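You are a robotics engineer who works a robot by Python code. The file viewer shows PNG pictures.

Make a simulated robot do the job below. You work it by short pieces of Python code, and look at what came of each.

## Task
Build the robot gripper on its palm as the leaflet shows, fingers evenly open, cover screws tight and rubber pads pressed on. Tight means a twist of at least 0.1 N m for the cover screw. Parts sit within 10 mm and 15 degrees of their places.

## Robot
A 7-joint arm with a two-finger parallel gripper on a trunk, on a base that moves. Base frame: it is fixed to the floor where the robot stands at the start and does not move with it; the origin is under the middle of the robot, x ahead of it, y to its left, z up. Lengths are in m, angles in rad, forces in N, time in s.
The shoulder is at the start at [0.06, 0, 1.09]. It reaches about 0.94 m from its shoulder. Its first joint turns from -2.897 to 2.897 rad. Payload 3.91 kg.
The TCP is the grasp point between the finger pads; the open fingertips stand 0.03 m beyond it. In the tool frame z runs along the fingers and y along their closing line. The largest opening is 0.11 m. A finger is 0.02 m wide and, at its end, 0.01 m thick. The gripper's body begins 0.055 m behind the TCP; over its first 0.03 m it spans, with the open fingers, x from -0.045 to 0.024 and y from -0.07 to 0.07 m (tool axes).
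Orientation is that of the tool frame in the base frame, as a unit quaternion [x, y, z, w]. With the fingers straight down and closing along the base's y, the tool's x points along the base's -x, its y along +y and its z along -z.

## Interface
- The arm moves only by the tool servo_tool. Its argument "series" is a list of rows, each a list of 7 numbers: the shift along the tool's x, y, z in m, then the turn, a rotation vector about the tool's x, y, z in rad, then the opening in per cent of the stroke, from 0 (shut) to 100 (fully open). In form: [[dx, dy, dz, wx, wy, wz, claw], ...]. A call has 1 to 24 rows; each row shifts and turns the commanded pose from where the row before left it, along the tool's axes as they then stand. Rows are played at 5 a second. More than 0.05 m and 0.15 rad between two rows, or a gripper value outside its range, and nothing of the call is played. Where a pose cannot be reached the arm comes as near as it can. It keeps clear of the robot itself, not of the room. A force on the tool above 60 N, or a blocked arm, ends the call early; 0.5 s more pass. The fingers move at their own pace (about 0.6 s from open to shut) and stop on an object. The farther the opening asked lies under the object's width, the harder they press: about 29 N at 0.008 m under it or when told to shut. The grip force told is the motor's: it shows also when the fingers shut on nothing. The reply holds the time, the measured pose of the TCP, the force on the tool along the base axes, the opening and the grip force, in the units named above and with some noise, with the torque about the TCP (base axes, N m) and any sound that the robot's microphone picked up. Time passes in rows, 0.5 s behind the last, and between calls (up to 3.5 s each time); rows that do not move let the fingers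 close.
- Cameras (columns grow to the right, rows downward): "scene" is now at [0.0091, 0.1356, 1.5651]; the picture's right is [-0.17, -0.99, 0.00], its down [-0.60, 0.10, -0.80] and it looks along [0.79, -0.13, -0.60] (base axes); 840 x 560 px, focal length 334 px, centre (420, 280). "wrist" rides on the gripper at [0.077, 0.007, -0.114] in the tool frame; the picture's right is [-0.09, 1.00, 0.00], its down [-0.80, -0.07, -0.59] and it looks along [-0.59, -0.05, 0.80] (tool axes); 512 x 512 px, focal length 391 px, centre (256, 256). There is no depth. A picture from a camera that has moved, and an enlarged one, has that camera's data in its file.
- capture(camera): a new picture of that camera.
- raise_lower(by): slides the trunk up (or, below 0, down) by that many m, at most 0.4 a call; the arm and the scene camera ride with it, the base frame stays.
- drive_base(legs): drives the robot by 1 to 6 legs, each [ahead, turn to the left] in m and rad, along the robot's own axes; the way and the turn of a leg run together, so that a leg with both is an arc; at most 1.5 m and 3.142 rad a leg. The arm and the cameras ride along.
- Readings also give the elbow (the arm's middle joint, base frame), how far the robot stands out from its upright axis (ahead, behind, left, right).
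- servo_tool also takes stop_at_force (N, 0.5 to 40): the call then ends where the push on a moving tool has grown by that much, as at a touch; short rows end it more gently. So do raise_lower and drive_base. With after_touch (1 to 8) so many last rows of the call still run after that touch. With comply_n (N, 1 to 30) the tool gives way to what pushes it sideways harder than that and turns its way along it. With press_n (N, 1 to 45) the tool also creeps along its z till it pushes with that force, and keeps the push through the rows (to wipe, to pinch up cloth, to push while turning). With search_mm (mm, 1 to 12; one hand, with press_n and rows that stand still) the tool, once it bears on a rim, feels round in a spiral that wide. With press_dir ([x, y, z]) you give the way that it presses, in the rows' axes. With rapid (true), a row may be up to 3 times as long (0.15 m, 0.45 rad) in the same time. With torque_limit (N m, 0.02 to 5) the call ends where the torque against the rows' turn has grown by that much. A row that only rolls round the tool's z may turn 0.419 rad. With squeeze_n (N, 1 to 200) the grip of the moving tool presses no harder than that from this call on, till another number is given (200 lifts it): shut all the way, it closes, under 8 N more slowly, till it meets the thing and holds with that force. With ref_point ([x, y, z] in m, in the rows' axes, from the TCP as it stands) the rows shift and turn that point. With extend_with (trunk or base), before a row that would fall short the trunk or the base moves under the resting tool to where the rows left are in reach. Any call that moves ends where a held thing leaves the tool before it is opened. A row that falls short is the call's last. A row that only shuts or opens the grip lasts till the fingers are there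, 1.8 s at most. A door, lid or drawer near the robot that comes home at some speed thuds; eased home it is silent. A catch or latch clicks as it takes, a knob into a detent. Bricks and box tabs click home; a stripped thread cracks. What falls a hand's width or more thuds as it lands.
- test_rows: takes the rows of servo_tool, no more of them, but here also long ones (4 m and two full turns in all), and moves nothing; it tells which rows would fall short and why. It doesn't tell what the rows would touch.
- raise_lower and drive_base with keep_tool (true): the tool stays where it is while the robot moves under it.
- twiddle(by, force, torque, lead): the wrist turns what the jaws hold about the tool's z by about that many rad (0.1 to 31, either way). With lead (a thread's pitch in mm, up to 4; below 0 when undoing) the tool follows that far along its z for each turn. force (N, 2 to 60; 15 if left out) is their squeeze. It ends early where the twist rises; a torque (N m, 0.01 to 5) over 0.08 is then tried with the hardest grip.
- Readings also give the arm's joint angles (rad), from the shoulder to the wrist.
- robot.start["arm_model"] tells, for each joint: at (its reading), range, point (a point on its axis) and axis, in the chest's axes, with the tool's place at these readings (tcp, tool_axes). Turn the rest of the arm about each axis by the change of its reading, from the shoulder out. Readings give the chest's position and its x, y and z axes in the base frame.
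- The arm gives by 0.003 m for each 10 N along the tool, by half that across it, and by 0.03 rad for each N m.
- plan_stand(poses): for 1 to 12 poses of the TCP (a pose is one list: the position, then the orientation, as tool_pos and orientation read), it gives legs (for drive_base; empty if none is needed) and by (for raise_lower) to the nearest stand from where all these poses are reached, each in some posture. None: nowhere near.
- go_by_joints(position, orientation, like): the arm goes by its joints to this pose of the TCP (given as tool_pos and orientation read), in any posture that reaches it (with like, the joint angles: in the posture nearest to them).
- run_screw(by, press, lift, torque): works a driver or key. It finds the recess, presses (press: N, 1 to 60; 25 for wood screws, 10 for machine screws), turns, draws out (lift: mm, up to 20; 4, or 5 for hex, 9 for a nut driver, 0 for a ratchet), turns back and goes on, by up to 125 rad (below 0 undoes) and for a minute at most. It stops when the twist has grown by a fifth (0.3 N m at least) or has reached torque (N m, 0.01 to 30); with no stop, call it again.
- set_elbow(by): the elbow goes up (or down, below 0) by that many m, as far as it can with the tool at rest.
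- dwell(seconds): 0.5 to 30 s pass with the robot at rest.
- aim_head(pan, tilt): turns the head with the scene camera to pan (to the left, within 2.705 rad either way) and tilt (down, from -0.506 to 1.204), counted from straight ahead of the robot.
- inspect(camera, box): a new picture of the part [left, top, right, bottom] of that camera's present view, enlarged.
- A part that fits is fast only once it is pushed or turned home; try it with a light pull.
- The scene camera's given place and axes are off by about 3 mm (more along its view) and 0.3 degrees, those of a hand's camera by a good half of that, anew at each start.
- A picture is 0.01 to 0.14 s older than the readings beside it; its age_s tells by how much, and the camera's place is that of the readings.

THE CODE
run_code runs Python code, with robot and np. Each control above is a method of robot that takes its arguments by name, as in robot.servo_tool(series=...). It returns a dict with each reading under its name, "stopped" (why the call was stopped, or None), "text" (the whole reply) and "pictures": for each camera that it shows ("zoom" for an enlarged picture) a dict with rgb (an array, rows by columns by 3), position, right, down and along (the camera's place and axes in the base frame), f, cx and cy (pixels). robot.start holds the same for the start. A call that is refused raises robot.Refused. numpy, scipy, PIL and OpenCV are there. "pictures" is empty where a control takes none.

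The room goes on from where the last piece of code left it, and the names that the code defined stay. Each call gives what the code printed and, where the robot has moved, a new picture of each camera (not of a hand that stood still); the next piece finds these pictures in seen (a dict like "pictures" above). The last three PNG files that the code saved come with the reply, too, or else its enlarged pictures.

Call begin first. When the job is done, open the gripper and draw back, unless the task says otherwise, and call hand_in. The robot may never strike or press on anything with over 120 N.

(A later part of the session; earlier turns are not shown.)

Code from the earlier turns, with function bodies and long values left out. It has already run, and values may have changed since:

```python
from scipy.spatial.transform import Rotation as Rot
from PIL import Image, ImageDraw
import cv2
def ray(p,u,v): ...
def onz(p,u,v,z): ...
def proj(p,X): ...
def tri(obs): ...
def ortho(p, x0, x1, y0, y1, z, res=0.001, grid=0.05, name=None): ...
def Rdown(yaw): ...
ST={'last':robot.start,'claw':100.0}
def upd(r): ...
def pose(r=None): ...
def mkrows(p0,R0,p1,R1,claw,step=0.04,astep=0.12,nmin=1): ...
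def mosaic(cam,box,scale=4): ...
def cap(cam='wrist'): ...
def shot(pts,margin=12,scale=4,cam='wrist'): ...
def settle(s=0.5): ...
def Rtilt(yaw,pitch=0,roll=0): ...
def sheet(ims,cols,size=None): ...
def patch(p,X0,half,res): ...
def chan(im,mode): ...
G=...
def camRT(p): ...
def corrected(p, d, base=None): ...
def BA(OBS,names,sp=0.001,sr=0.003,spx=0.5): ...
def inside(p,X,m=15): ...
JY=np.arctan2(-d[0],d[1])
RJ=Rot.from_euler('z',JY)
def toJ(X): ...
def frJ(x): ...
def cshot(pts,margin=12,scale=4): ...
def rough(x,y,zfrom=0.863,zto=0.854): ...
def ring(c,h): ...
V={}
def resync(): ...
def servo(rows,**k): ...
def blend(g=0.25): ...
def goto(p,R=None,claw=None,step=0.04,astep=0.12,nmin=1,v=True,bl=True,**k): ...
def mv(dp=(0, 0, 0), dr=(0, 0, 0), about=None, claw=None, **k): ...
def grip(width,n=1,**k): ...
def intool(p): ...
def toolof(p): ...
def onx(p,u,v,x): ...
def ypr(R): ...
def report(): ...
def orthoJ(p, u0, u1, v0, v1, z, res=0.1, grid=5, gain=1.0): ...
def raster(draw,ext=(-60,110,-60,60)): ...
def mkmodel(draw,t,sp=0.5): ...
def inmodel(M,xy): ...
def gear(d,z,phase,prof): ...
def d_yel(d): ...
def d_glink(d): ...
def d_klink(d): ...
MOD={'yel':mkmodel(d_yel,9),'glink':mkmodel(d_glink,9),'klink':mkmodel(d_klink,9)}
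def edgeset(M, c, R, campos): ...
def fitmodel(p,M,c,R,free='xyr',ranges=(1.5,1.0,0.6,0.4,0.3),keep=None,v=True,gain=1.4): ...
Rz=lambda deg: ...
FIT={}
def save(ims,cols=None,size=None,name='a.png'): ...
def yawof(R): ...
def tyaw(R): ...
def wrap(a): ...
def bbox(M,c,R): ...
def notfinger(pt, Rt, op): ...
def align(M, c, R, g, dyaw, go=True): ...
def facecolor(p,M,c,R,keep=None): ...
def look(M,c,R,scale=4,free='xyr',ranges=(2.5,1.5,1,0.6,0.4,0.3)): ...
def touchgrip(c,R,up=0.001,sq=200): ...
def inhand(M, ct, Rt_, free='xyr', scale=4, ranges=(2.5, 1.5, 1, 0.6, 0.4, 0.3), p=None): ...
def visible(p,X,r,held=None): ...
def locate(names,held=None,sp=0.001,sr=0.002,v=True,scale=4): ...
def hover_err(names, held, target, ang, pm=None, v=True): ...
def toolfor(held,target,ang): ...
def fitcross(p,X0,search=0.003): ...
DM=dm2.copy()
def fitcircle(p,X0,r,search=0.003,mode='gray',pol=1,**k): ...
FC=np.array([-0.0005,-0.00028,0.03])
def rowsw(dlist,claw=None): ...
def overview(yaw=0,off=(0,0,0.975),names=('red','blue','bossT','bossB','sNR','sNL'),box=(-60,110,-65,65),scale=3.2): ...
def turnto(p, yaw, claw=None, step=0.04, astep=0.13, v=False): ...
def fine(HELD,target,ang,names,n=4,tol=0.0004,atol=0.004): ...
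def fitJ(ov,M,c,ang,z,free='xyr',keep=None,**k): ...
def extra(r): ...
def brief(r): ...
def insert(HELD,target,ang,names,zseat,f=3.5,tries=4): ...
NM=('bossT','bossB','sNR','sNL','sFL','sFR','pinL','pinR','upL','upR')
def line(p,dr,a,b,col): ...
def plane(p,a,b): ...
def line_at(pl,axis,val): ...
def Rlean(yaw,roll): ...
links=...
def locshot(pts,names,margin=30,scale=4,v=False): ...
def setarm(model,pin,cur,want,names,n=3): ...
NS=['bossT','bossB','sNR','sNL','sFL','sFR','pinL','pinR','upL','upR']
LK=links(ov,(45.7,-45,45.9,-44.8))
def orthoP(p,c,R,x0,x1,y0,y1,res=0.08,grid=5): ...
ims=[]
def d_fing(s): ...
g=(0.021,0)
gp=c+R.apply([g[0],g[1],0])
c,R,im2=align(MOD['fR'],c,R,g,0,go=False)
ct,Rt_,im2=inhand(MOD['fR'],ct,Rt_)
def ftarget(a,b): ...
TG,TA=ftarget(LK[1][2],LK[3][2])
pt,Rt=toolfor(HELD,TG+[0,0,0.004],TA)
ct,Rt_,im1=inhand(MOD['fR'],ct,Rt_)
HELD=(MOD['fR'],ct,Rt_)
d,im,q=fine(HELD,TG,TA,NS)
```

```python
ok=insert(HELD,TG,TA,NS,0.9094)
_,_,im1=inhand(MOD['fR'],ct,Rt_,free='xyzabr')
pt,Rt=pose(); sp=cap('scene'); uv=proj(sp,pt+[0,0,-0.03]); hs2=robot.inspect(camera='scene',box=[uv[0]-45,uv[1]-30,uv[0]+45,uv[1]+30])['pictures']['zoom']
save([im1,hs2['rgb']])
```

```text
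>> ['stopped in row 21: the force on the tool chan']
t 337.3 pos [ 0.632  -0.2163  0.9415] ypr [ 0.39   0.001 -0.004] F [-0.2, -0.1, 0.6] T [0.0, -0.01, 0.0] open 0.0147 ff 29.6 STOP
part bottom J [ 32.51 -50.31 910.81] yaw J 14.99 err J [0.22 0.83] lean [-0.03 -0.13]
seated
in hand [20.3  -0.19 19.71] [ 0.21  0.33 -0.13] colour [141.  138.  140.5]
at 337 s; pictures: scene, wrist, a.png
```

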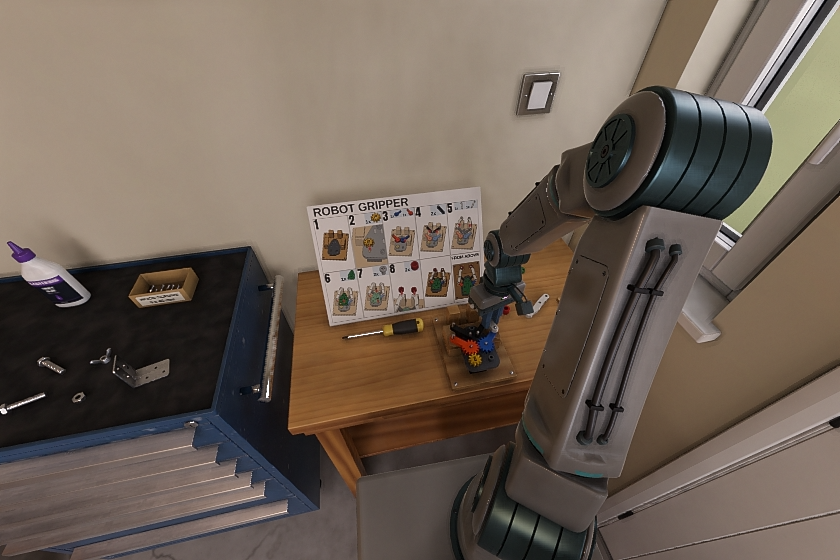

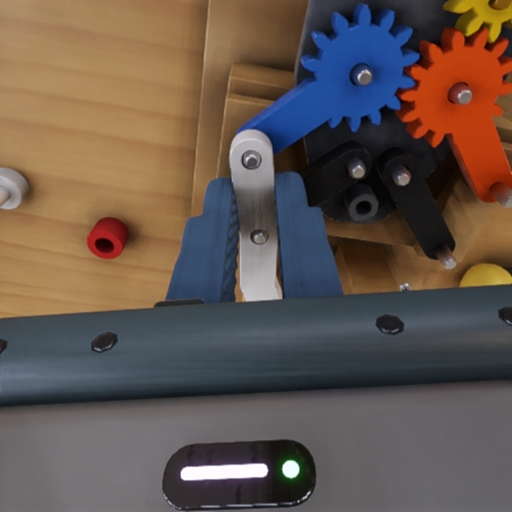

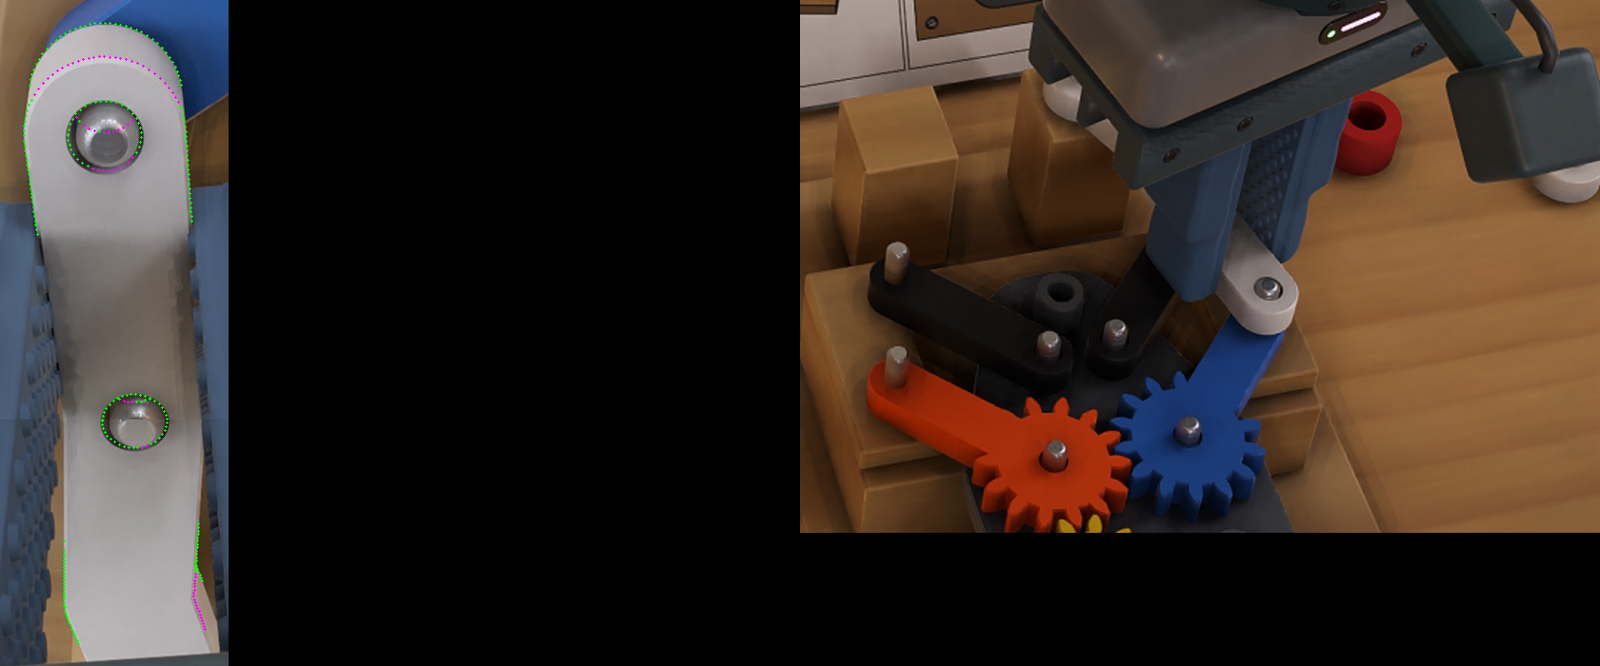

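```python
r=mv([0,0,-0.004],step=0.001,stop_at_force=5)
d,da,ab,im,q=hover_err(NS,HELD,TG,TA,v=False)
grip(0.024,n=2)
mv([0,0,0.03],step=0.006,v=False)
mv([0,0,0.02],v=False)
ov=overview(off=(0.04,0,0.99),box=(-20,125,-60,60),names=NM); ST['yaw']=JY
LK=links(ov,(45.7,-45,45.9,-44.8))
fitJ(ov,MOD['fR'],TG,TA,0.9195); fitJ(ov,MOD['fR'],TG,TA,0.9195,free='xyzabr')
o1=orthoJ(ov,-25,130,-65,65,919.5,res=0.22,grid=10)
c,R=FIT['wR'][0]; c=np.array([c[0],c[1],0.8593]); g=(0.021,0); gp=c+R.apply([g[0],g[1],0])
mv([0,0,0.02],v=False)
turnto([0.68,-0.36,1.0],1.0,claw=30); print(ST['last']['joint angles'],ST['last']['elbow'])
turnto([gp[0],gp[1],0.96],yawof(R),claw=30,v=True); print(ST['last']['joint angles'],ST['last']['elbow'])
goto([gp[0],gp[1],0.912],step=0.015); settle()
c,R,im1=align(MOD['fL'],c,R,g,0)
c,R,im2=align(MOD['fL'],c,R,g,0,go=False)
save([o1,im2])
```

```text
>> ['stopped in row 3: the force on the tool chang']
t 338.5 pos [ 0.632  -0.2163  0.9415] ypr [ 0.39   0.001 -0.004] F [0.0, 0.5, 1.1] T [0.0, 0.0, -0.03] open 0.0147 ff 28.5 STOP
part bottom J [ 32.5  -50.28 910.82] yaw J 14.98 err J [0.22 0.8 ] lean [-0.03 -0.13]
t 339.1 pos [ 0.632  -0.2159  0.9412] ypr [ 0.39  -0.003  0.004] F [-0.3, -0.1, 1.2] T [0.0, 0.0, -0.02] open 0.0237 ff 0.1 
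locate ['bossT', 'sFL', 'sFR', 'pinL', 'pinR', 'upL', 'upR'] corr [0.52 0.35 0.84 0.18 0.92 1.  ] res mm [ 0.02  0.01 -0.02 -0.01  0.03  0.    0.07  0.01 -0.46  0.03 -0.03 -0.06 -0.04 -0.02]
J [  0.24  17.72 909.4 ] ang 45.71
J [  0.37 -18.04 909.4 ] ang -44.69
J [ 32.11   8.87 909.4 ] ang 45.67
J [ 32.7   -9.52 909.4 ] ang -44.55
pins [array([32.01, 50.29]), array([ 32.71, -50.04]), array([63.9 , 41.42]), array([ 65.12, -41.44])] spacing L 33.11 R 33.53
J [ 32.88 -50.15 919.5 ] ang 15.01
J [ 32.15 -49.54 921.55] ang 14.76
[0.969, 0.524, 0.559, 1.847, -0.349, 0.869, -1.15] [0.3933, -0.3053, 1.4023]
t 347.5 pos [ 0.7378 -0.3924  0.9582] ypr [ 2.292 -0.002 -0.005] F [-0.4, -0.1, -0.1] T [0.02, 0.03, -0.01] open 0.0332 ff 0.1 
[1.068, 0.815, 0.789, 1.621, -0.66, 0.99, -2.262] [0.4251, -0.3812, 1.3291]
t 348.6 pos [ 0.7361 -0.3928  0.9113] ypr [ 2.288 -0.001 -0.006] F [0.1, -0.2, 0.1] T [-0.02, -0.01, 0.02] open 0.0332 ff 0.0 
fit [ 750.9285 -408.1612  859.3   ] [131.19   0.     0.  ] med 0.111
   colour [129. 123. 123.]
off [-0.78  0.49  0.  ] dyaw 0.15 tipz 881.2 lean [ 0.0002 -0.0049]
fit [ 751.5119 -407.3843  859.3   ] [130.97   0.     0.  ] med 0.062
   colour [133. 127. 127.]
off [ 0.49 -0.03  0.  ] dyaw -0.02 tipz 879.5 lean [-0.0014 -0.0054]
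at 350 s; pictures: scene, wrist, a.png
```

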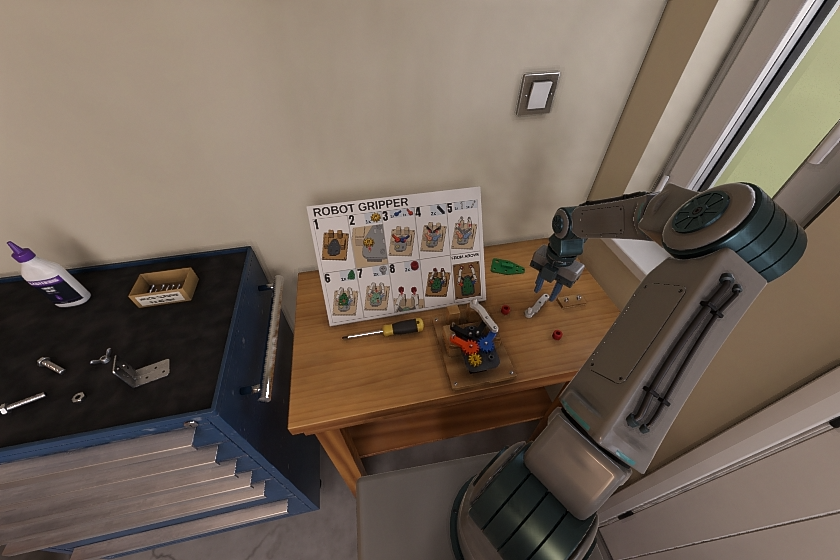

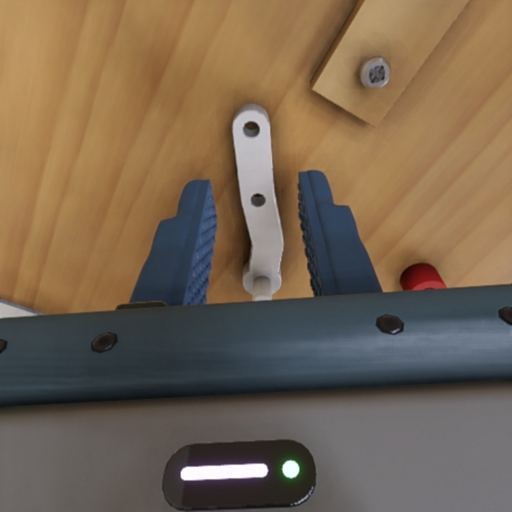

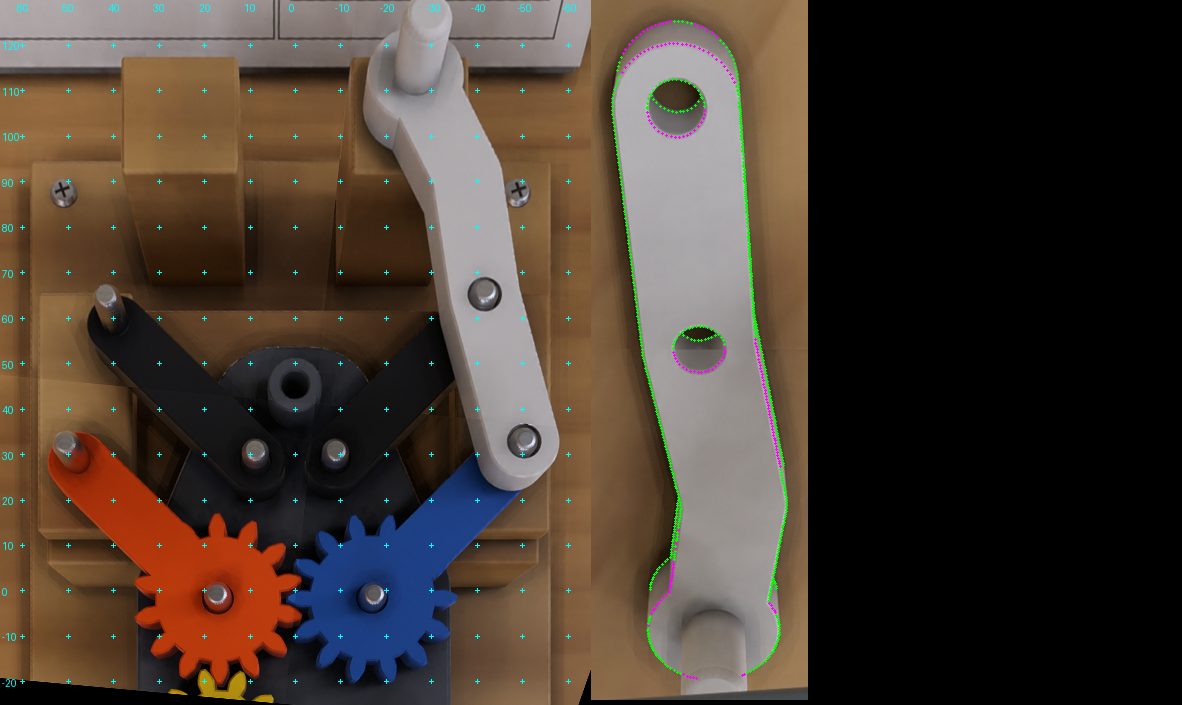

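```python
touchgrip(c,R,up=0.0015)
Rt_=Rdown(0).inv(); ct=np.array([FC[0]+0.021,FC[1],0.0210])
mv([0,0,0.03],step=0.008,v=False)
ct,Rt_,im2=inhand(MOD['fL'],ct,Rt_); _=inhand(MOD['fL'],ct,Rt_,free='xyzabr')
HELD=(MOD['fL'],ct,Rt_)
TG,TA=ftarget(LK[0][2],LK[2][2]); print(toJ(TG),TA)
pt,Rt=toolfor(HELD,TG+[0,0,0.002],TA)
mv([0,0,0.10],v=False)
turnto([0.62,-0.33,1.015],0.6)
turnto(pt*[1,1,0]+[0,0,1.015],tyaw(Rt),v=True); print(ST['last']['joint angles'],ST['last']['elbow'])
goto(pt+[0,0,0.008],Rt,step=0.012); settle()
d,im,q=fine(HELD,TG,TA,NS,n=2)
mv([0,0,-0.008],step=0.004,v=False)
ct,Rt_,im1=inhand(MOD['fL'],ct,Rt_); HELD=(MOD['fL'],ct,Rt_)
d,im,q=fine(HELD,TG,TA,NS)
save([im2,im1,im],3)
```

```text
>> ['stopped in row 6: the force on the tool chang']
t 352.5 pos [ 0.7364 -0.3926  0.8794] ypr [ 2.288 -0.001 -0.006] F [1.0, 0.1, 1.0] T [-0.01, -0.03, 0.01] open 0.0332 ff 0.0 STOP
t 355.2 pos [ 0.7362 -0.3924  0.8812] ypr [ 2.288 -0.002 -0.005] F [0.2, -1.1, -0.4] T [0.03, 0.02, -0.03] open 0.015 ff 6.6 
t 355.7 pos [ 0.7363 -0.3924  0.8812] ypr [ 2.288 -0.002 -0.005] F [-0.2, 0.7, -0.9] T [0.01, -0.01, 0.0] open 0.0143 ff 29.2 
in hand [20.87 -0.12 21.  ] [-0.06  0.    0.  ] colour [132. 129. 130.]
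in hand [21.25 -0.08 20.04] [-0.01 -0.02 -0.25] colour [122. 120. 122.]
[0.0319 0.0503 0.9255] -15.551250998817826
t 362.6 pos [ 0.6195 -0.1288  1.0161] ypr [-0.134  0.004  0.004] F [0.3, -0.3, -1.2] T [0.02, 0.01, 0.03] open 0.0143 ff 29.7 
[0.461, 0.234, 0.475, 2.189, -0.152, 0.752, 0.339] [0.3586, -0.1794, 1.4502]
t 364.0 pos [ 0.6192 -0.1287  0.9672] ypr [-0.134  0.002 -0.   ] F [0.0, 0.3, -0.3] T [-0.01, 0.01, -0.01] open 0.0143 ff 29.3 
locate ['bossT', 'bossB', 'pinL', 'pinR', 'upL', 'upR'] corr [ 1.39  0.48  1.05  0.08  0.46 -0.37] res mm [ 0.02  0.   -0.01  0.1  -0.22 -0.35  0.02 -0.13 -0.04  0.01  0.02  0.02]
part bottom J [ 30.78  50.09 936.48] yaw J -15.20 err J [1.14 0.23] lean [0.2  0.04]
part bottom J [ 31.91  50.16 936.33] yaw J -15.80 err J [0.01 0.16] lean [0.3  0.07]
in hand [20.81 -0.27 21.  ] [0.1 0.  0. ] colour [142. 138. 142.]
locate ['bossT', 'pinL', 'pinR', 'upL', 'upR'] corr [ 0.61  0.3   0.19 -0.33 -0.08  0.48] res mm [-0.01  0.02 -0.13 -0.22  0.05  0.13  0.04  0.05  0.04 -0.21]
part bottom J [ 32.34  49.8  927.02] yaw J -15.62 err J [-0.42  0.52] lean [0.14 0.15]
part bottom J [ 32.19  49.88 927.09] yaw J -15.64 err J [-0.28  0.44] lean [0.14 0.16]
part bottom J [ 32.32  51.08 927.18] yaw J -15.63 err J [-0.4  -0.76] lean [0.18 0.05]
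part bottom J [ 31.39  50.29 926.97] yaw J -15.69 err J [0.52 0.03] lean [0.2  0.04]
at 367 s; pictures: scene, wrist, a.png
```

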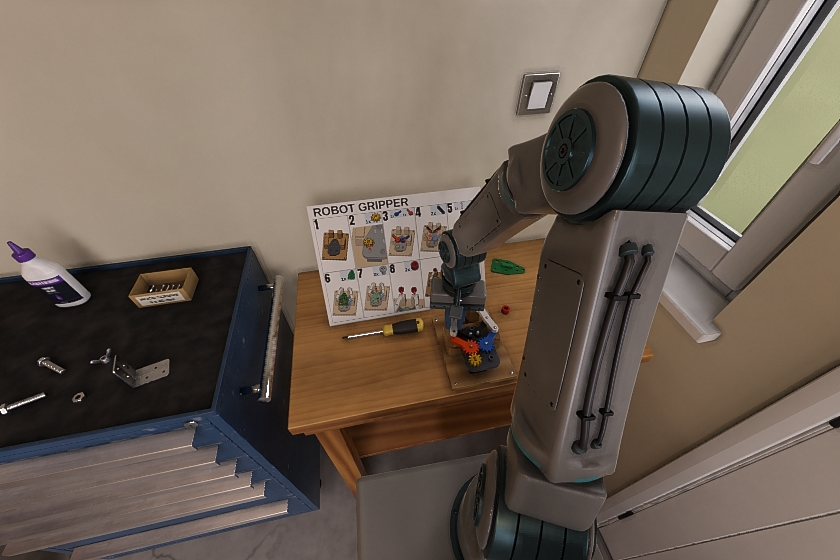

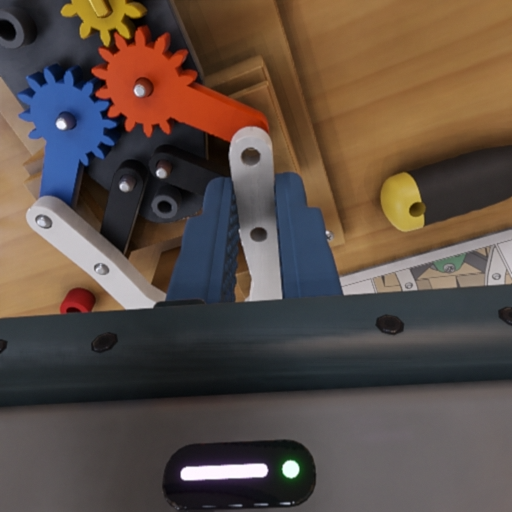

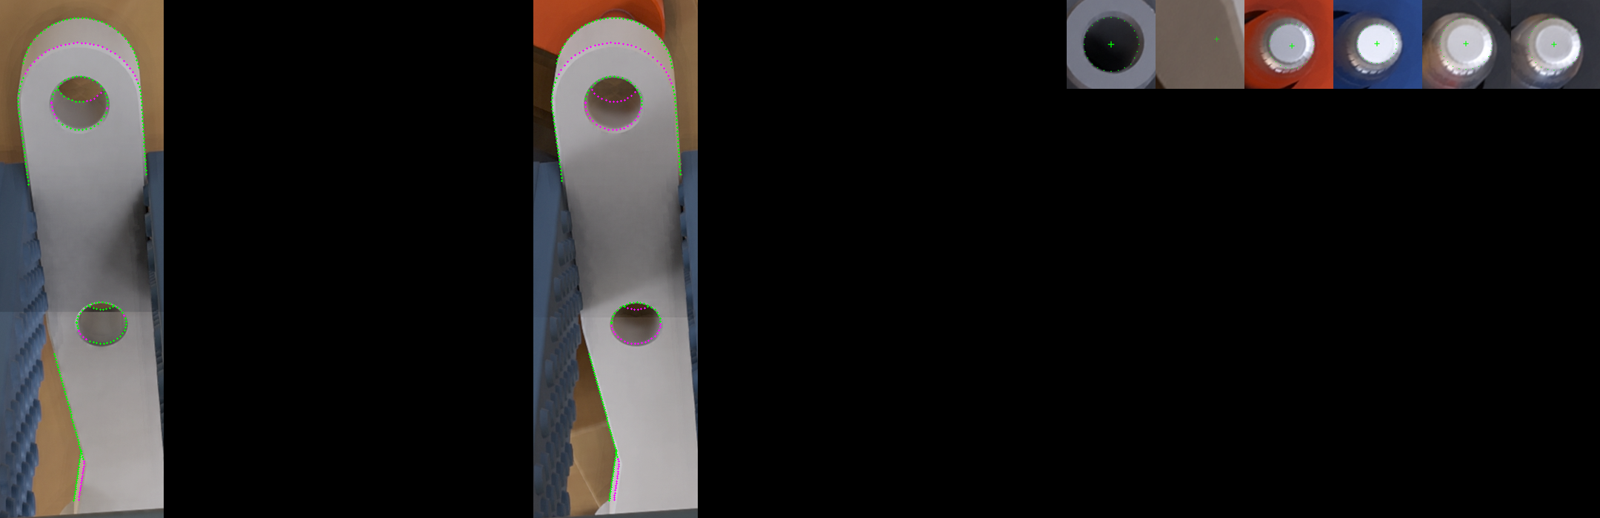

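```python
NS2=['bossT','bossB','sNR','sNL','pinL','pinR','upL','upR']
ok=insert(HELD,TG,TA,NS2,0.9100)
_,_,im1=inhand(MOD['fL'],ct,Rt_,free='xyzabr')
pt,Rt=pose(); sp=cap('scene'); uv=proj(sp,pt+[0,0,-0.03]); hs2=robot.inspect(camera='scene',box=[uv[0]-45,uv[1]-30,uv[0]+45,uv[1]+30])['pictures']['zoom']
save([im1,hs2['rgb']])
```

```text
>> ['stopped in row 18: the force on the tool chan']
t 371.0 pos [ 0.6196 -0.1295  0.9425] ypr [-0.142  0.004  0.002] F [-0.7, 1.0, 0.2] T [-0.01, 0.0, 0.0] open 0.0143 ff 28.8 STOP
part bottom J [ 31.7   50.28 911.35] yaw J -15.64 err J [0.22 0.04] lean [0.03 0.14]
seated
in hand [21.12 -0.26 20.27] [0.04 0.58 1.06] colour [142. 138. 141.]
at 371 s; pictures: scene, wrist, a.png
```

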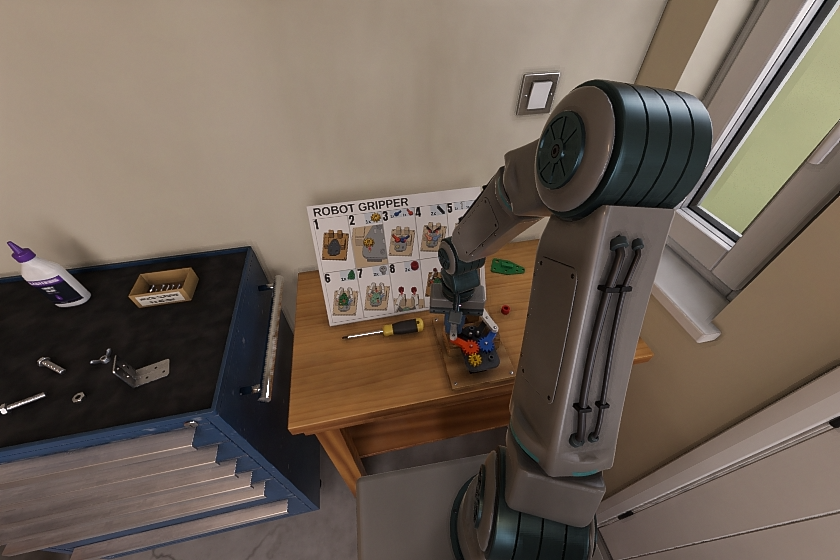

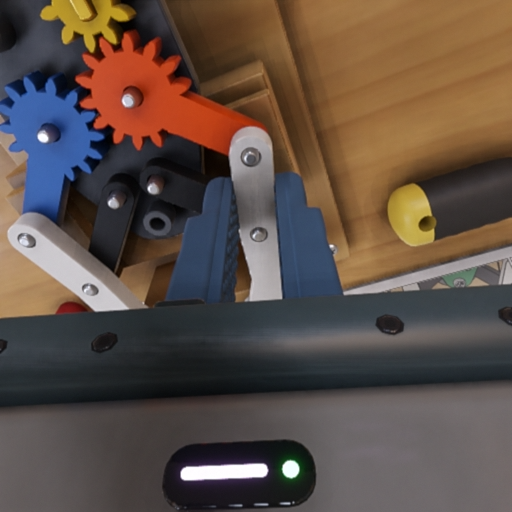

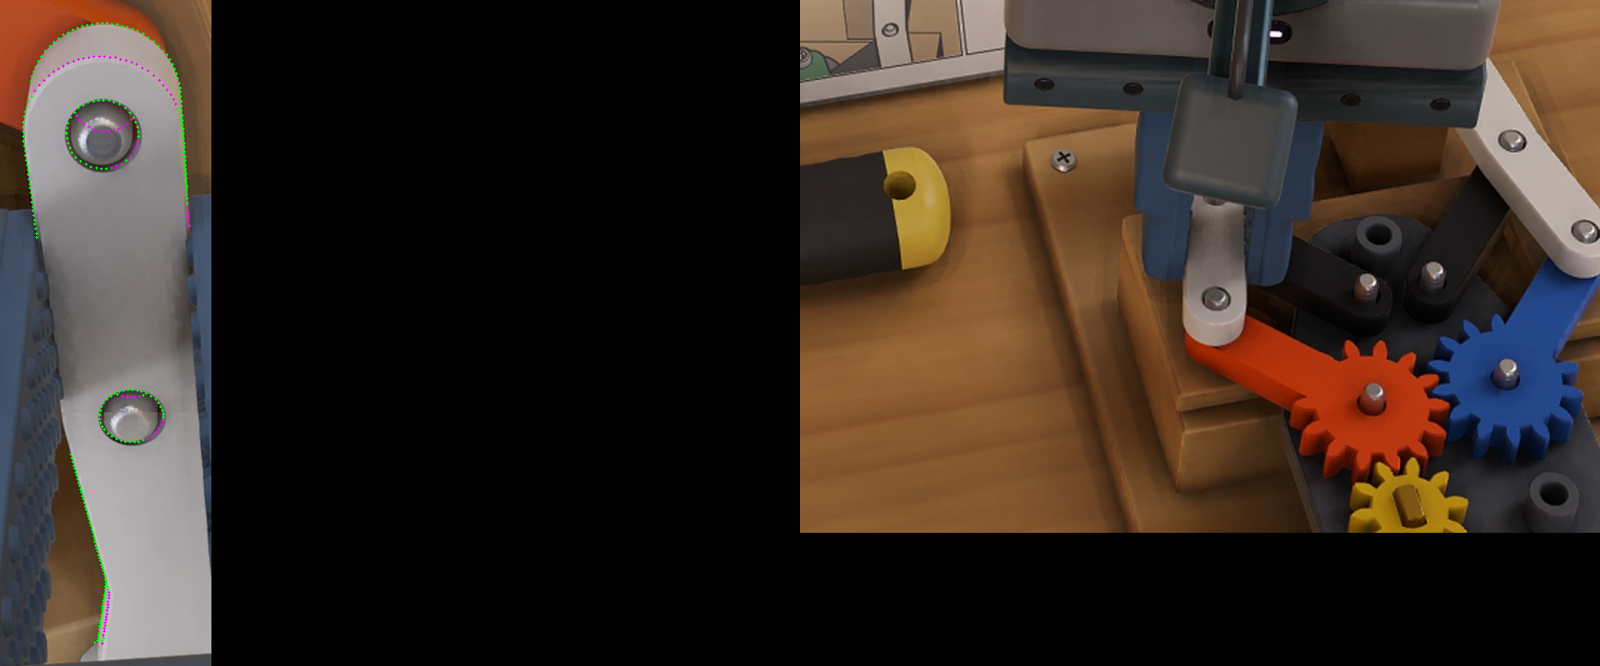

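```python
r=mv([0,0,-0.003],step=0.001,stop_at_force=5)
grip(0.024,n=2)
mv([0,0,0.03],step=0.006,v=False)
mv([0,0,0.02],v=False)
NM2=('bossT','bossB','sNR','sNL','pinL','pinR','upL','upR')
OV=[]
for yaw,off in [(0,(0.03,0,0.995)),(65,(0.03,0,0.995)),(-65,(0.03,0,0.995))]:
    OV.append(overview(yaw=yaw,off=off,box=(-45,115,-55,55),names=NM2,scale=3.2))
ST['yaw']=JY-np.radians(65)
def multi(M,c,ang,zs,views=None):
    out=[]
    for z_ in zs:
        cs=[]
        for ov in views or OV:
            c2=np.array(c,float).copy();c2[2]=z_
            a,R,_=fitmodel(ov,M,c2,Rz(ang)*RJ,v=False,ranges=(2,1.5,1,0.6,0.4,0.3),keep=notfinger(*toolof(ov),0.11)); cs.append(np.r_[toJ(a)[:2]*1000,np.degrees(wrap(yawof(R)-JY))])
        cs=np.array(cs); out.append((z_,cs.mean(0).round(2),cs[:,:2].std(0).round(2)))
    print(out)
multi(MOD['yel'],G['shaft'],0,[0.909,0.910])
multi(MOD['glink'],G['pinL'],45.7,[0.909,0.910])
multi(MOD['fL'],frJ([0.032,0.0503,0]),-15.5,[0.9185,0.9195,0.9205])
multi(MOD['fR'],frJ([0.0327,-0.050,0]),15,[0.9185,0.9195,0.9205])
save([orthoJ(o,-50,130,-65,65,915,res=0.25,grid=10) for o in OV])
```

```text
>> ['stopped in row 3: the force on the tool chang']
t 372.3 pos [ 0.6195 -0.1295  0.9421] ypr [-0.142 -0.004  0.   ] F [0.8, 0.7, 0.5] T [-0.04, 0.0, -0.01] open 0.0143 ff 29.6 STOP
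t 373.0 pos [ 0.62   -0.1294  0.942 ] ypr [-0.142  0.006 -0.002] F [0.3, 0.9, 0.2] T [-0.01, 0.02, -0.02] open 0.0236 ff 0.1 
locate ['bossT', 'pinL', 'pinR', 'upL', 'upR'] corr [ 1.24  0.    0.22 -0.26  0.48  0.4 ] res mm [-0.02 -0.   -0.04  0.03  0.1  -0.14  0.18  0.16 -0.1  -0.05]
locate ['bossT', 'bossB', 'sNL', 'pinL', 'pinR', 'upL', 'upR'] corr [ 0.74 -0.59  0.53  0.47 -1.96 -0.59] res mm [-0.04 -0.04  0.08 -0.02 -0.05  0.02  0.01  0.09 -0.03 -0.07  0.17  0.08  0.15  0.12]
locate ['bossT', 'bossB', 'sNR', 'pinL', 'pinR', 'upL', 'upR'] corr [-0.02  1.    0.91 -0.06  0.82  0.89] res mm [ 0.    0.05  0.04  0.29 -0.03 -0.05 -0.19 -0.2   0.06  0.05 -0.12 -0.22  0.23 -0.17]
[(0.909, array([-30.62,  17.7 ,  -3.32]), array([0.14, 0.18])), (0.91, array([-30.54,  17.64,  -3.31]), array([0.02, 0.12]))]
[(0.909, array([ 0.01, 17.63, 45.62]), array([0.12, 0.21])), (0.91, array([-0.06, 17.6 , 45.59]), array([0.  , 0.09]))]
[(0.9185, array([ 32.17,  50.49, -15.44]), array([0.16, 0.41])), (0.9195, array([ 31.96,  50.27, -15.51]), array([0.07, 0.09])), (0.9205, array([ 31.68,  50.06, -15.55]), array([0.05, 0.22]))]
[(0.9185, array([ 32.98, -50.39,  14.79]), array([0.15, 0.44])), (0.9195, array([ 32.75, -50.12,  14.86]), array([0.08, 0.13])), (0.9205, array([ 32.45, -49.86,  14.92]), array([0.09, 0.19]))]
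at 384 s; pictures: scene, wrist, a.png
```

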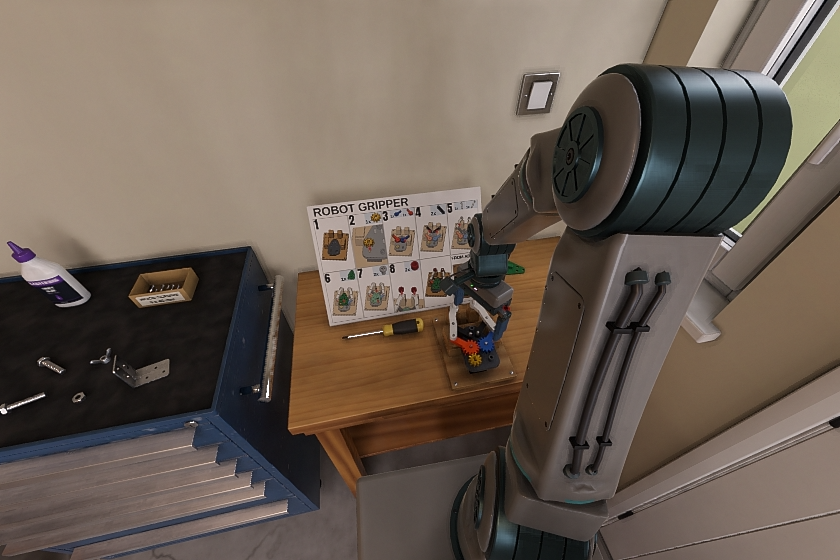

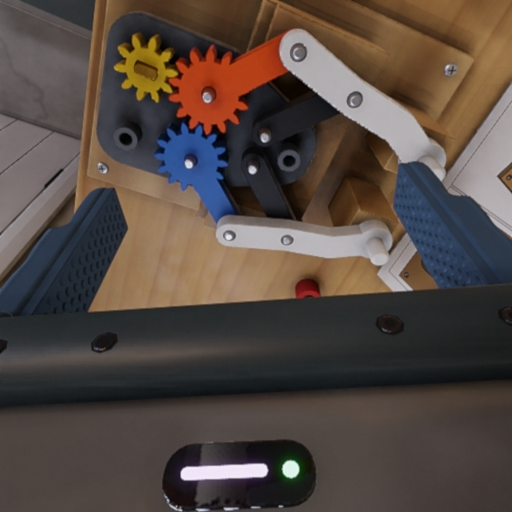

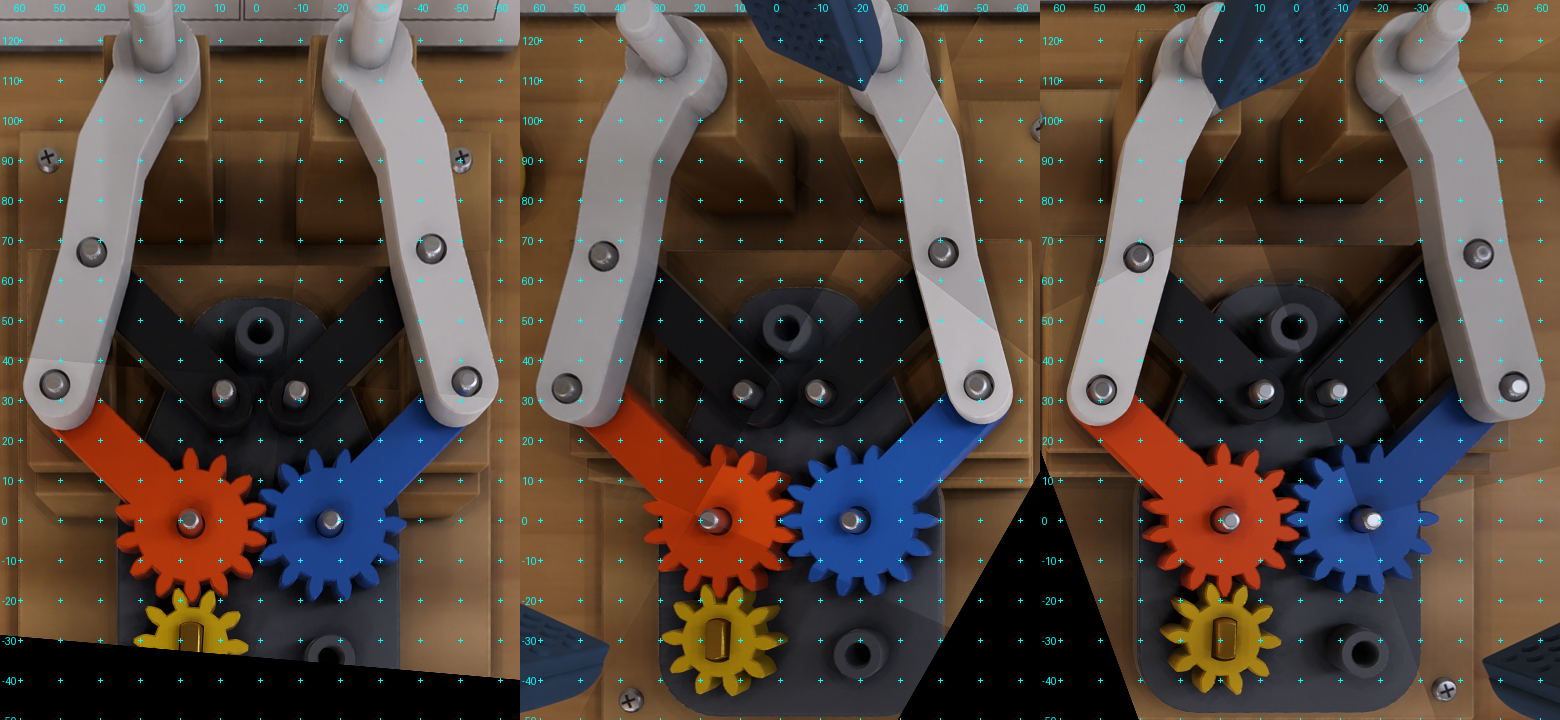

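```python
mv([0,0,0.02],v=False)
turnto([0.68,-0.37,1.01],np.radians(-20.3),claw=50)
turnto([0.80,-0.36,0.99],np.radians(-20.3),v=True)
settle(); w2=corrected(cap(),DM)
cc=np.array([0.8754,-0.3322,0.855]); cR=Rz(-110.3)
r=goto([0.868,-0.345,0.945],step=0.006,stop_at_force=4); settle()
V['cov'].append(cshot(ring(cc,0.055),margin=0,scale=4))
sp=cap('scene'); pt,Rt=pose(); uv=proj(sp,pt+[0,0,0.03]); hs2=robot.inspect(camera='scene',box=[uv[0]-60,uv[1]-50,uv[0]+60,uv[1]+40])['pictures']['zoom']
save([orthoP(p,cc,cR,-50,62,-38,38,res=0.14) for p in V['cov']],2); Image.fromarray(w2['rgb']).save('b.png')
```

```text
t 387.5 pos [ 0.801  -0.3588  0.9893] ypr [-0.352  0.004 -0.003] F [-0.6, 0.3, -0.1] T [-0.02, -0.02, -0.02] open 0.055 ff 0.0 
t 391.7 pos [ 0.8695 -0.3438  0.9429] ypr [-0.352  0.002 -0.002] F [-0.3, -0.7, 0.0] T [0.02, 0.04, 0.01] open 0.055 ff 0.1
at 392 s; pictures: scene, wrist, a.png, b.png
```

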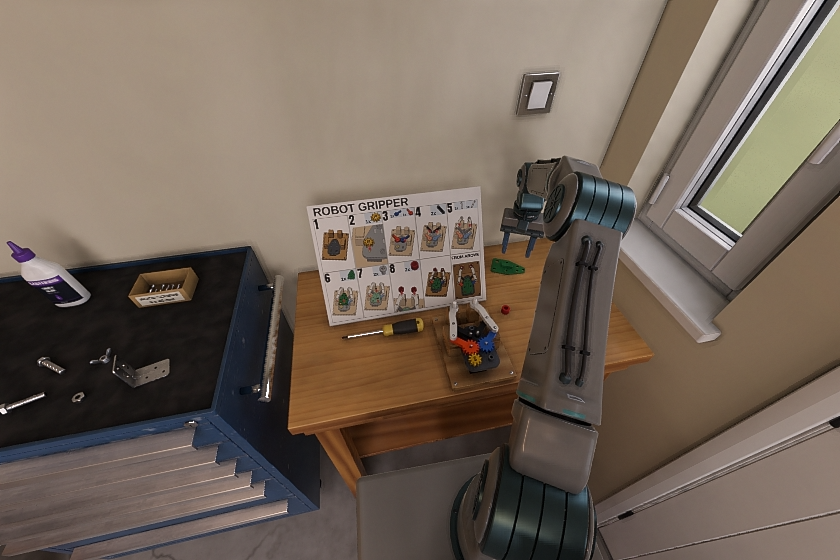

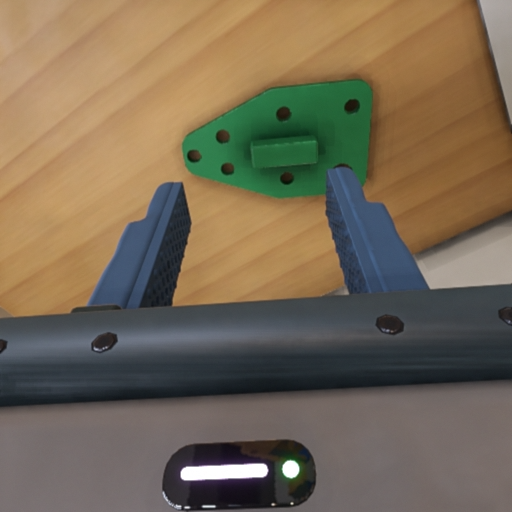

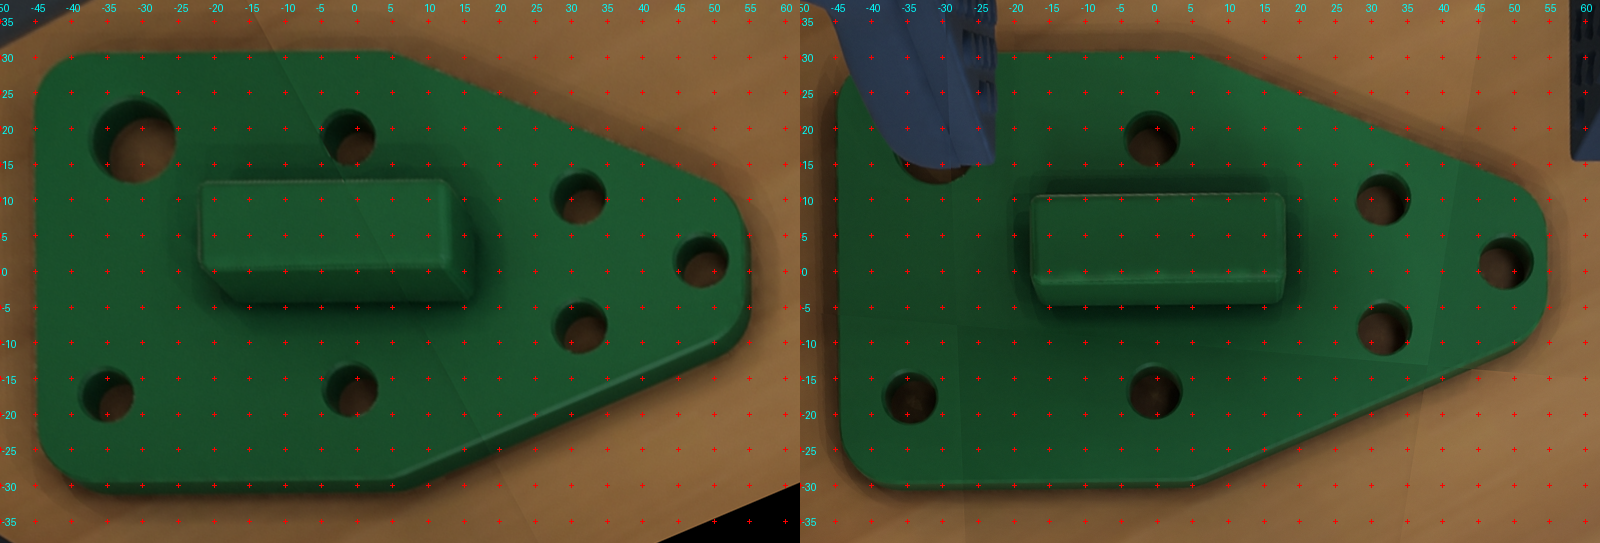

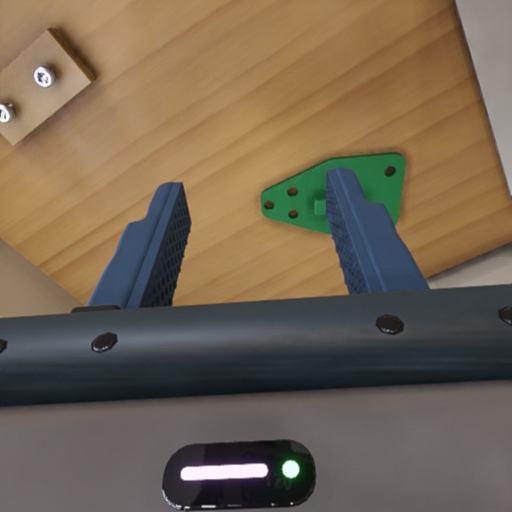

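```python
def d_cov(d):
    P=[(-37.3,22.8),(4.3,22.8),(48.0,4.3),(48.0,-4.3),(4.3,-22.8),(-37.3,-22.8)]
    d.poly(P)
    for i in range(6): d.bar(P[i],P[(i+1)%6],7.1)
    for c_ in [(0,17.65),(0,-17.65),(32.2,9.08),(32.2,-9.08),(49.45,0),(-34.25,-18.2)]: d.circ(c_,3.7,0)
    d.circ((-30.15,17.65),6.0,0)
MOD['cov']=mkmodel(d_cov,4.2)
c,R,im0=fitmodel(V['cov'][1],MOD['cov'],cc*[1,1,0]+[0.0008,0,0.8542],cR,keep=notfinger(*toolof(V['cov'][1]),0.055))
fitmodel(V['cov'][1],MOD['cov'],c,R,free='xyzr',keep=notfinger(*toolof(V['cov'][1]),0.055))
dy=np.pi/2
r=goto([c[0],c[1],0.908],Rdown(yawof(R)+dy),claw=46/1.1,step=0.005,stop_at_force=4); settle()
c,R,im1=align(MOD['cov'],c,R,(0,0),dy)
c,R,im2=align(MOD['cov'],c,R,(0,0),dy,go=False)
save([im0,im2])
```

```text
fit [ 876.573  -332.1678  854.2   ] [-109.82    0.      0.  ] med 0.077
fit [ 876.2444 -332.1075  855.0041] [-109.78    0.      0.  ] med 0.056
t 394.5 pos [ 0.8764 -0.3324  0.9063] ypr [-0.342  0.004 -0.003] F [0.5, -0.3, -0.1] T [0.0, -0.03, -0.01] open 0.0454 ff 0.1 
fit [ 877.7638 -331.1763  854.2   ] [-110.07    0.      0.  ] med 0.088
   colour [27. 72. 40.]
off [-0.16  1.79  0.  ] dyaw -0.2 tipz 876.9 lean [ 0.0022 -0.0013]
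fit [ 877.2755 -331.949   854.2   ] [-110.16    0.      0.  ] med 0.043
   colour [26. 75. 42.]
off [-0.34 -0.01  0.  ] dyaw -0.3 tipz 877.8 lean [ 0.0006 -0.002 ]
at 396 s; pictures: scene, wrist, a.png
```

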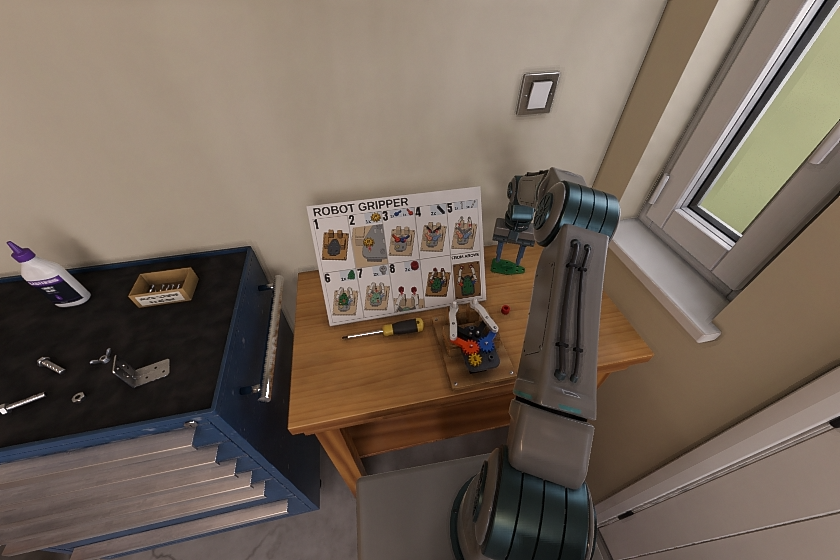

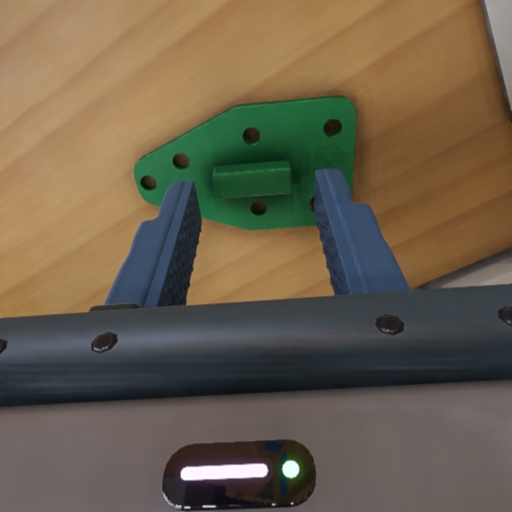

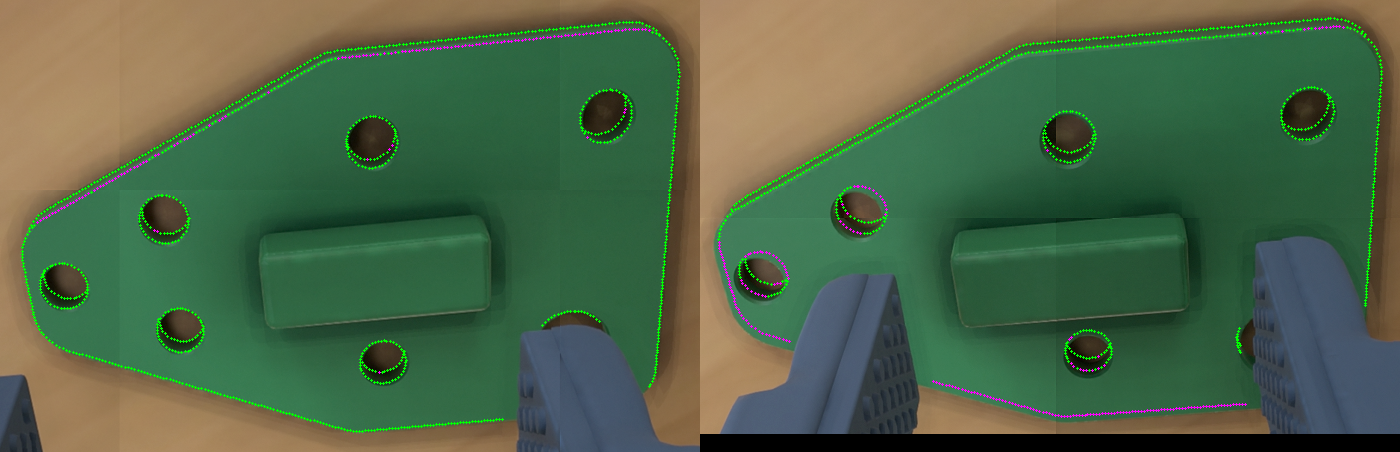

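```python
mv([0,0,-0.017],step=0.005,v=False)
r=mv([0,0,-0.012],step=0.001,stop_at_force=2.5)
mv([0,0,0.0025],v=False)
grip(0,squeeze_n=5); grip(0,n=2,squeeze_n=200)
mv([0,0,0.02],step=0.005,v=False)
Rt_=Rdown(dy).inv(); ct=np.array([FC[0],FC[1],0.0325])
ct,Rt_,im1=inhand(MOD['cov'],ct,Rt_,free='xyzr')
a=inhand(MOD['cov'],ct,Rt_,free='xyzabr')
save([im1,a[2]])
```

```text
>> ['stopped in row 9: the force on the tool chang']
t 398.9 pos [ 0.8765 -0.3304  0.8842] ypr [-0.346  0.004 -0.001] F [0.4, 0.6, 1.0] T [0.03, 0.0, 0.0] open 0.0454 ff 0.1 STOP
t 401.3 pos [ 0.8756 -0.3309  0.8862] ypr [-0.346  0.006 -0.001] F [0.6, 0.3, 0.0] T [0.03, 0.0, -0.02] open 0.0337 ff 6.6 
t 401.9 pos [ 0.876  -0.3296  0.8881] ypr [-0.352  0.004 -0.003] F [-0.7, 0.8, -0.7] T [0.0, -0.01, 0.01] open 0.0328 ff 26.2 
in hand [-0.71  0.71 31.64] [-89.97   0.     0.  ] colour [25. 69. 39.]
in hand [-0.62  0.68 31.69] [-89.9    0.24   0.75] colour [25. 70. 41.]
at 403 s; pictures: scene, wrist, a.png
```

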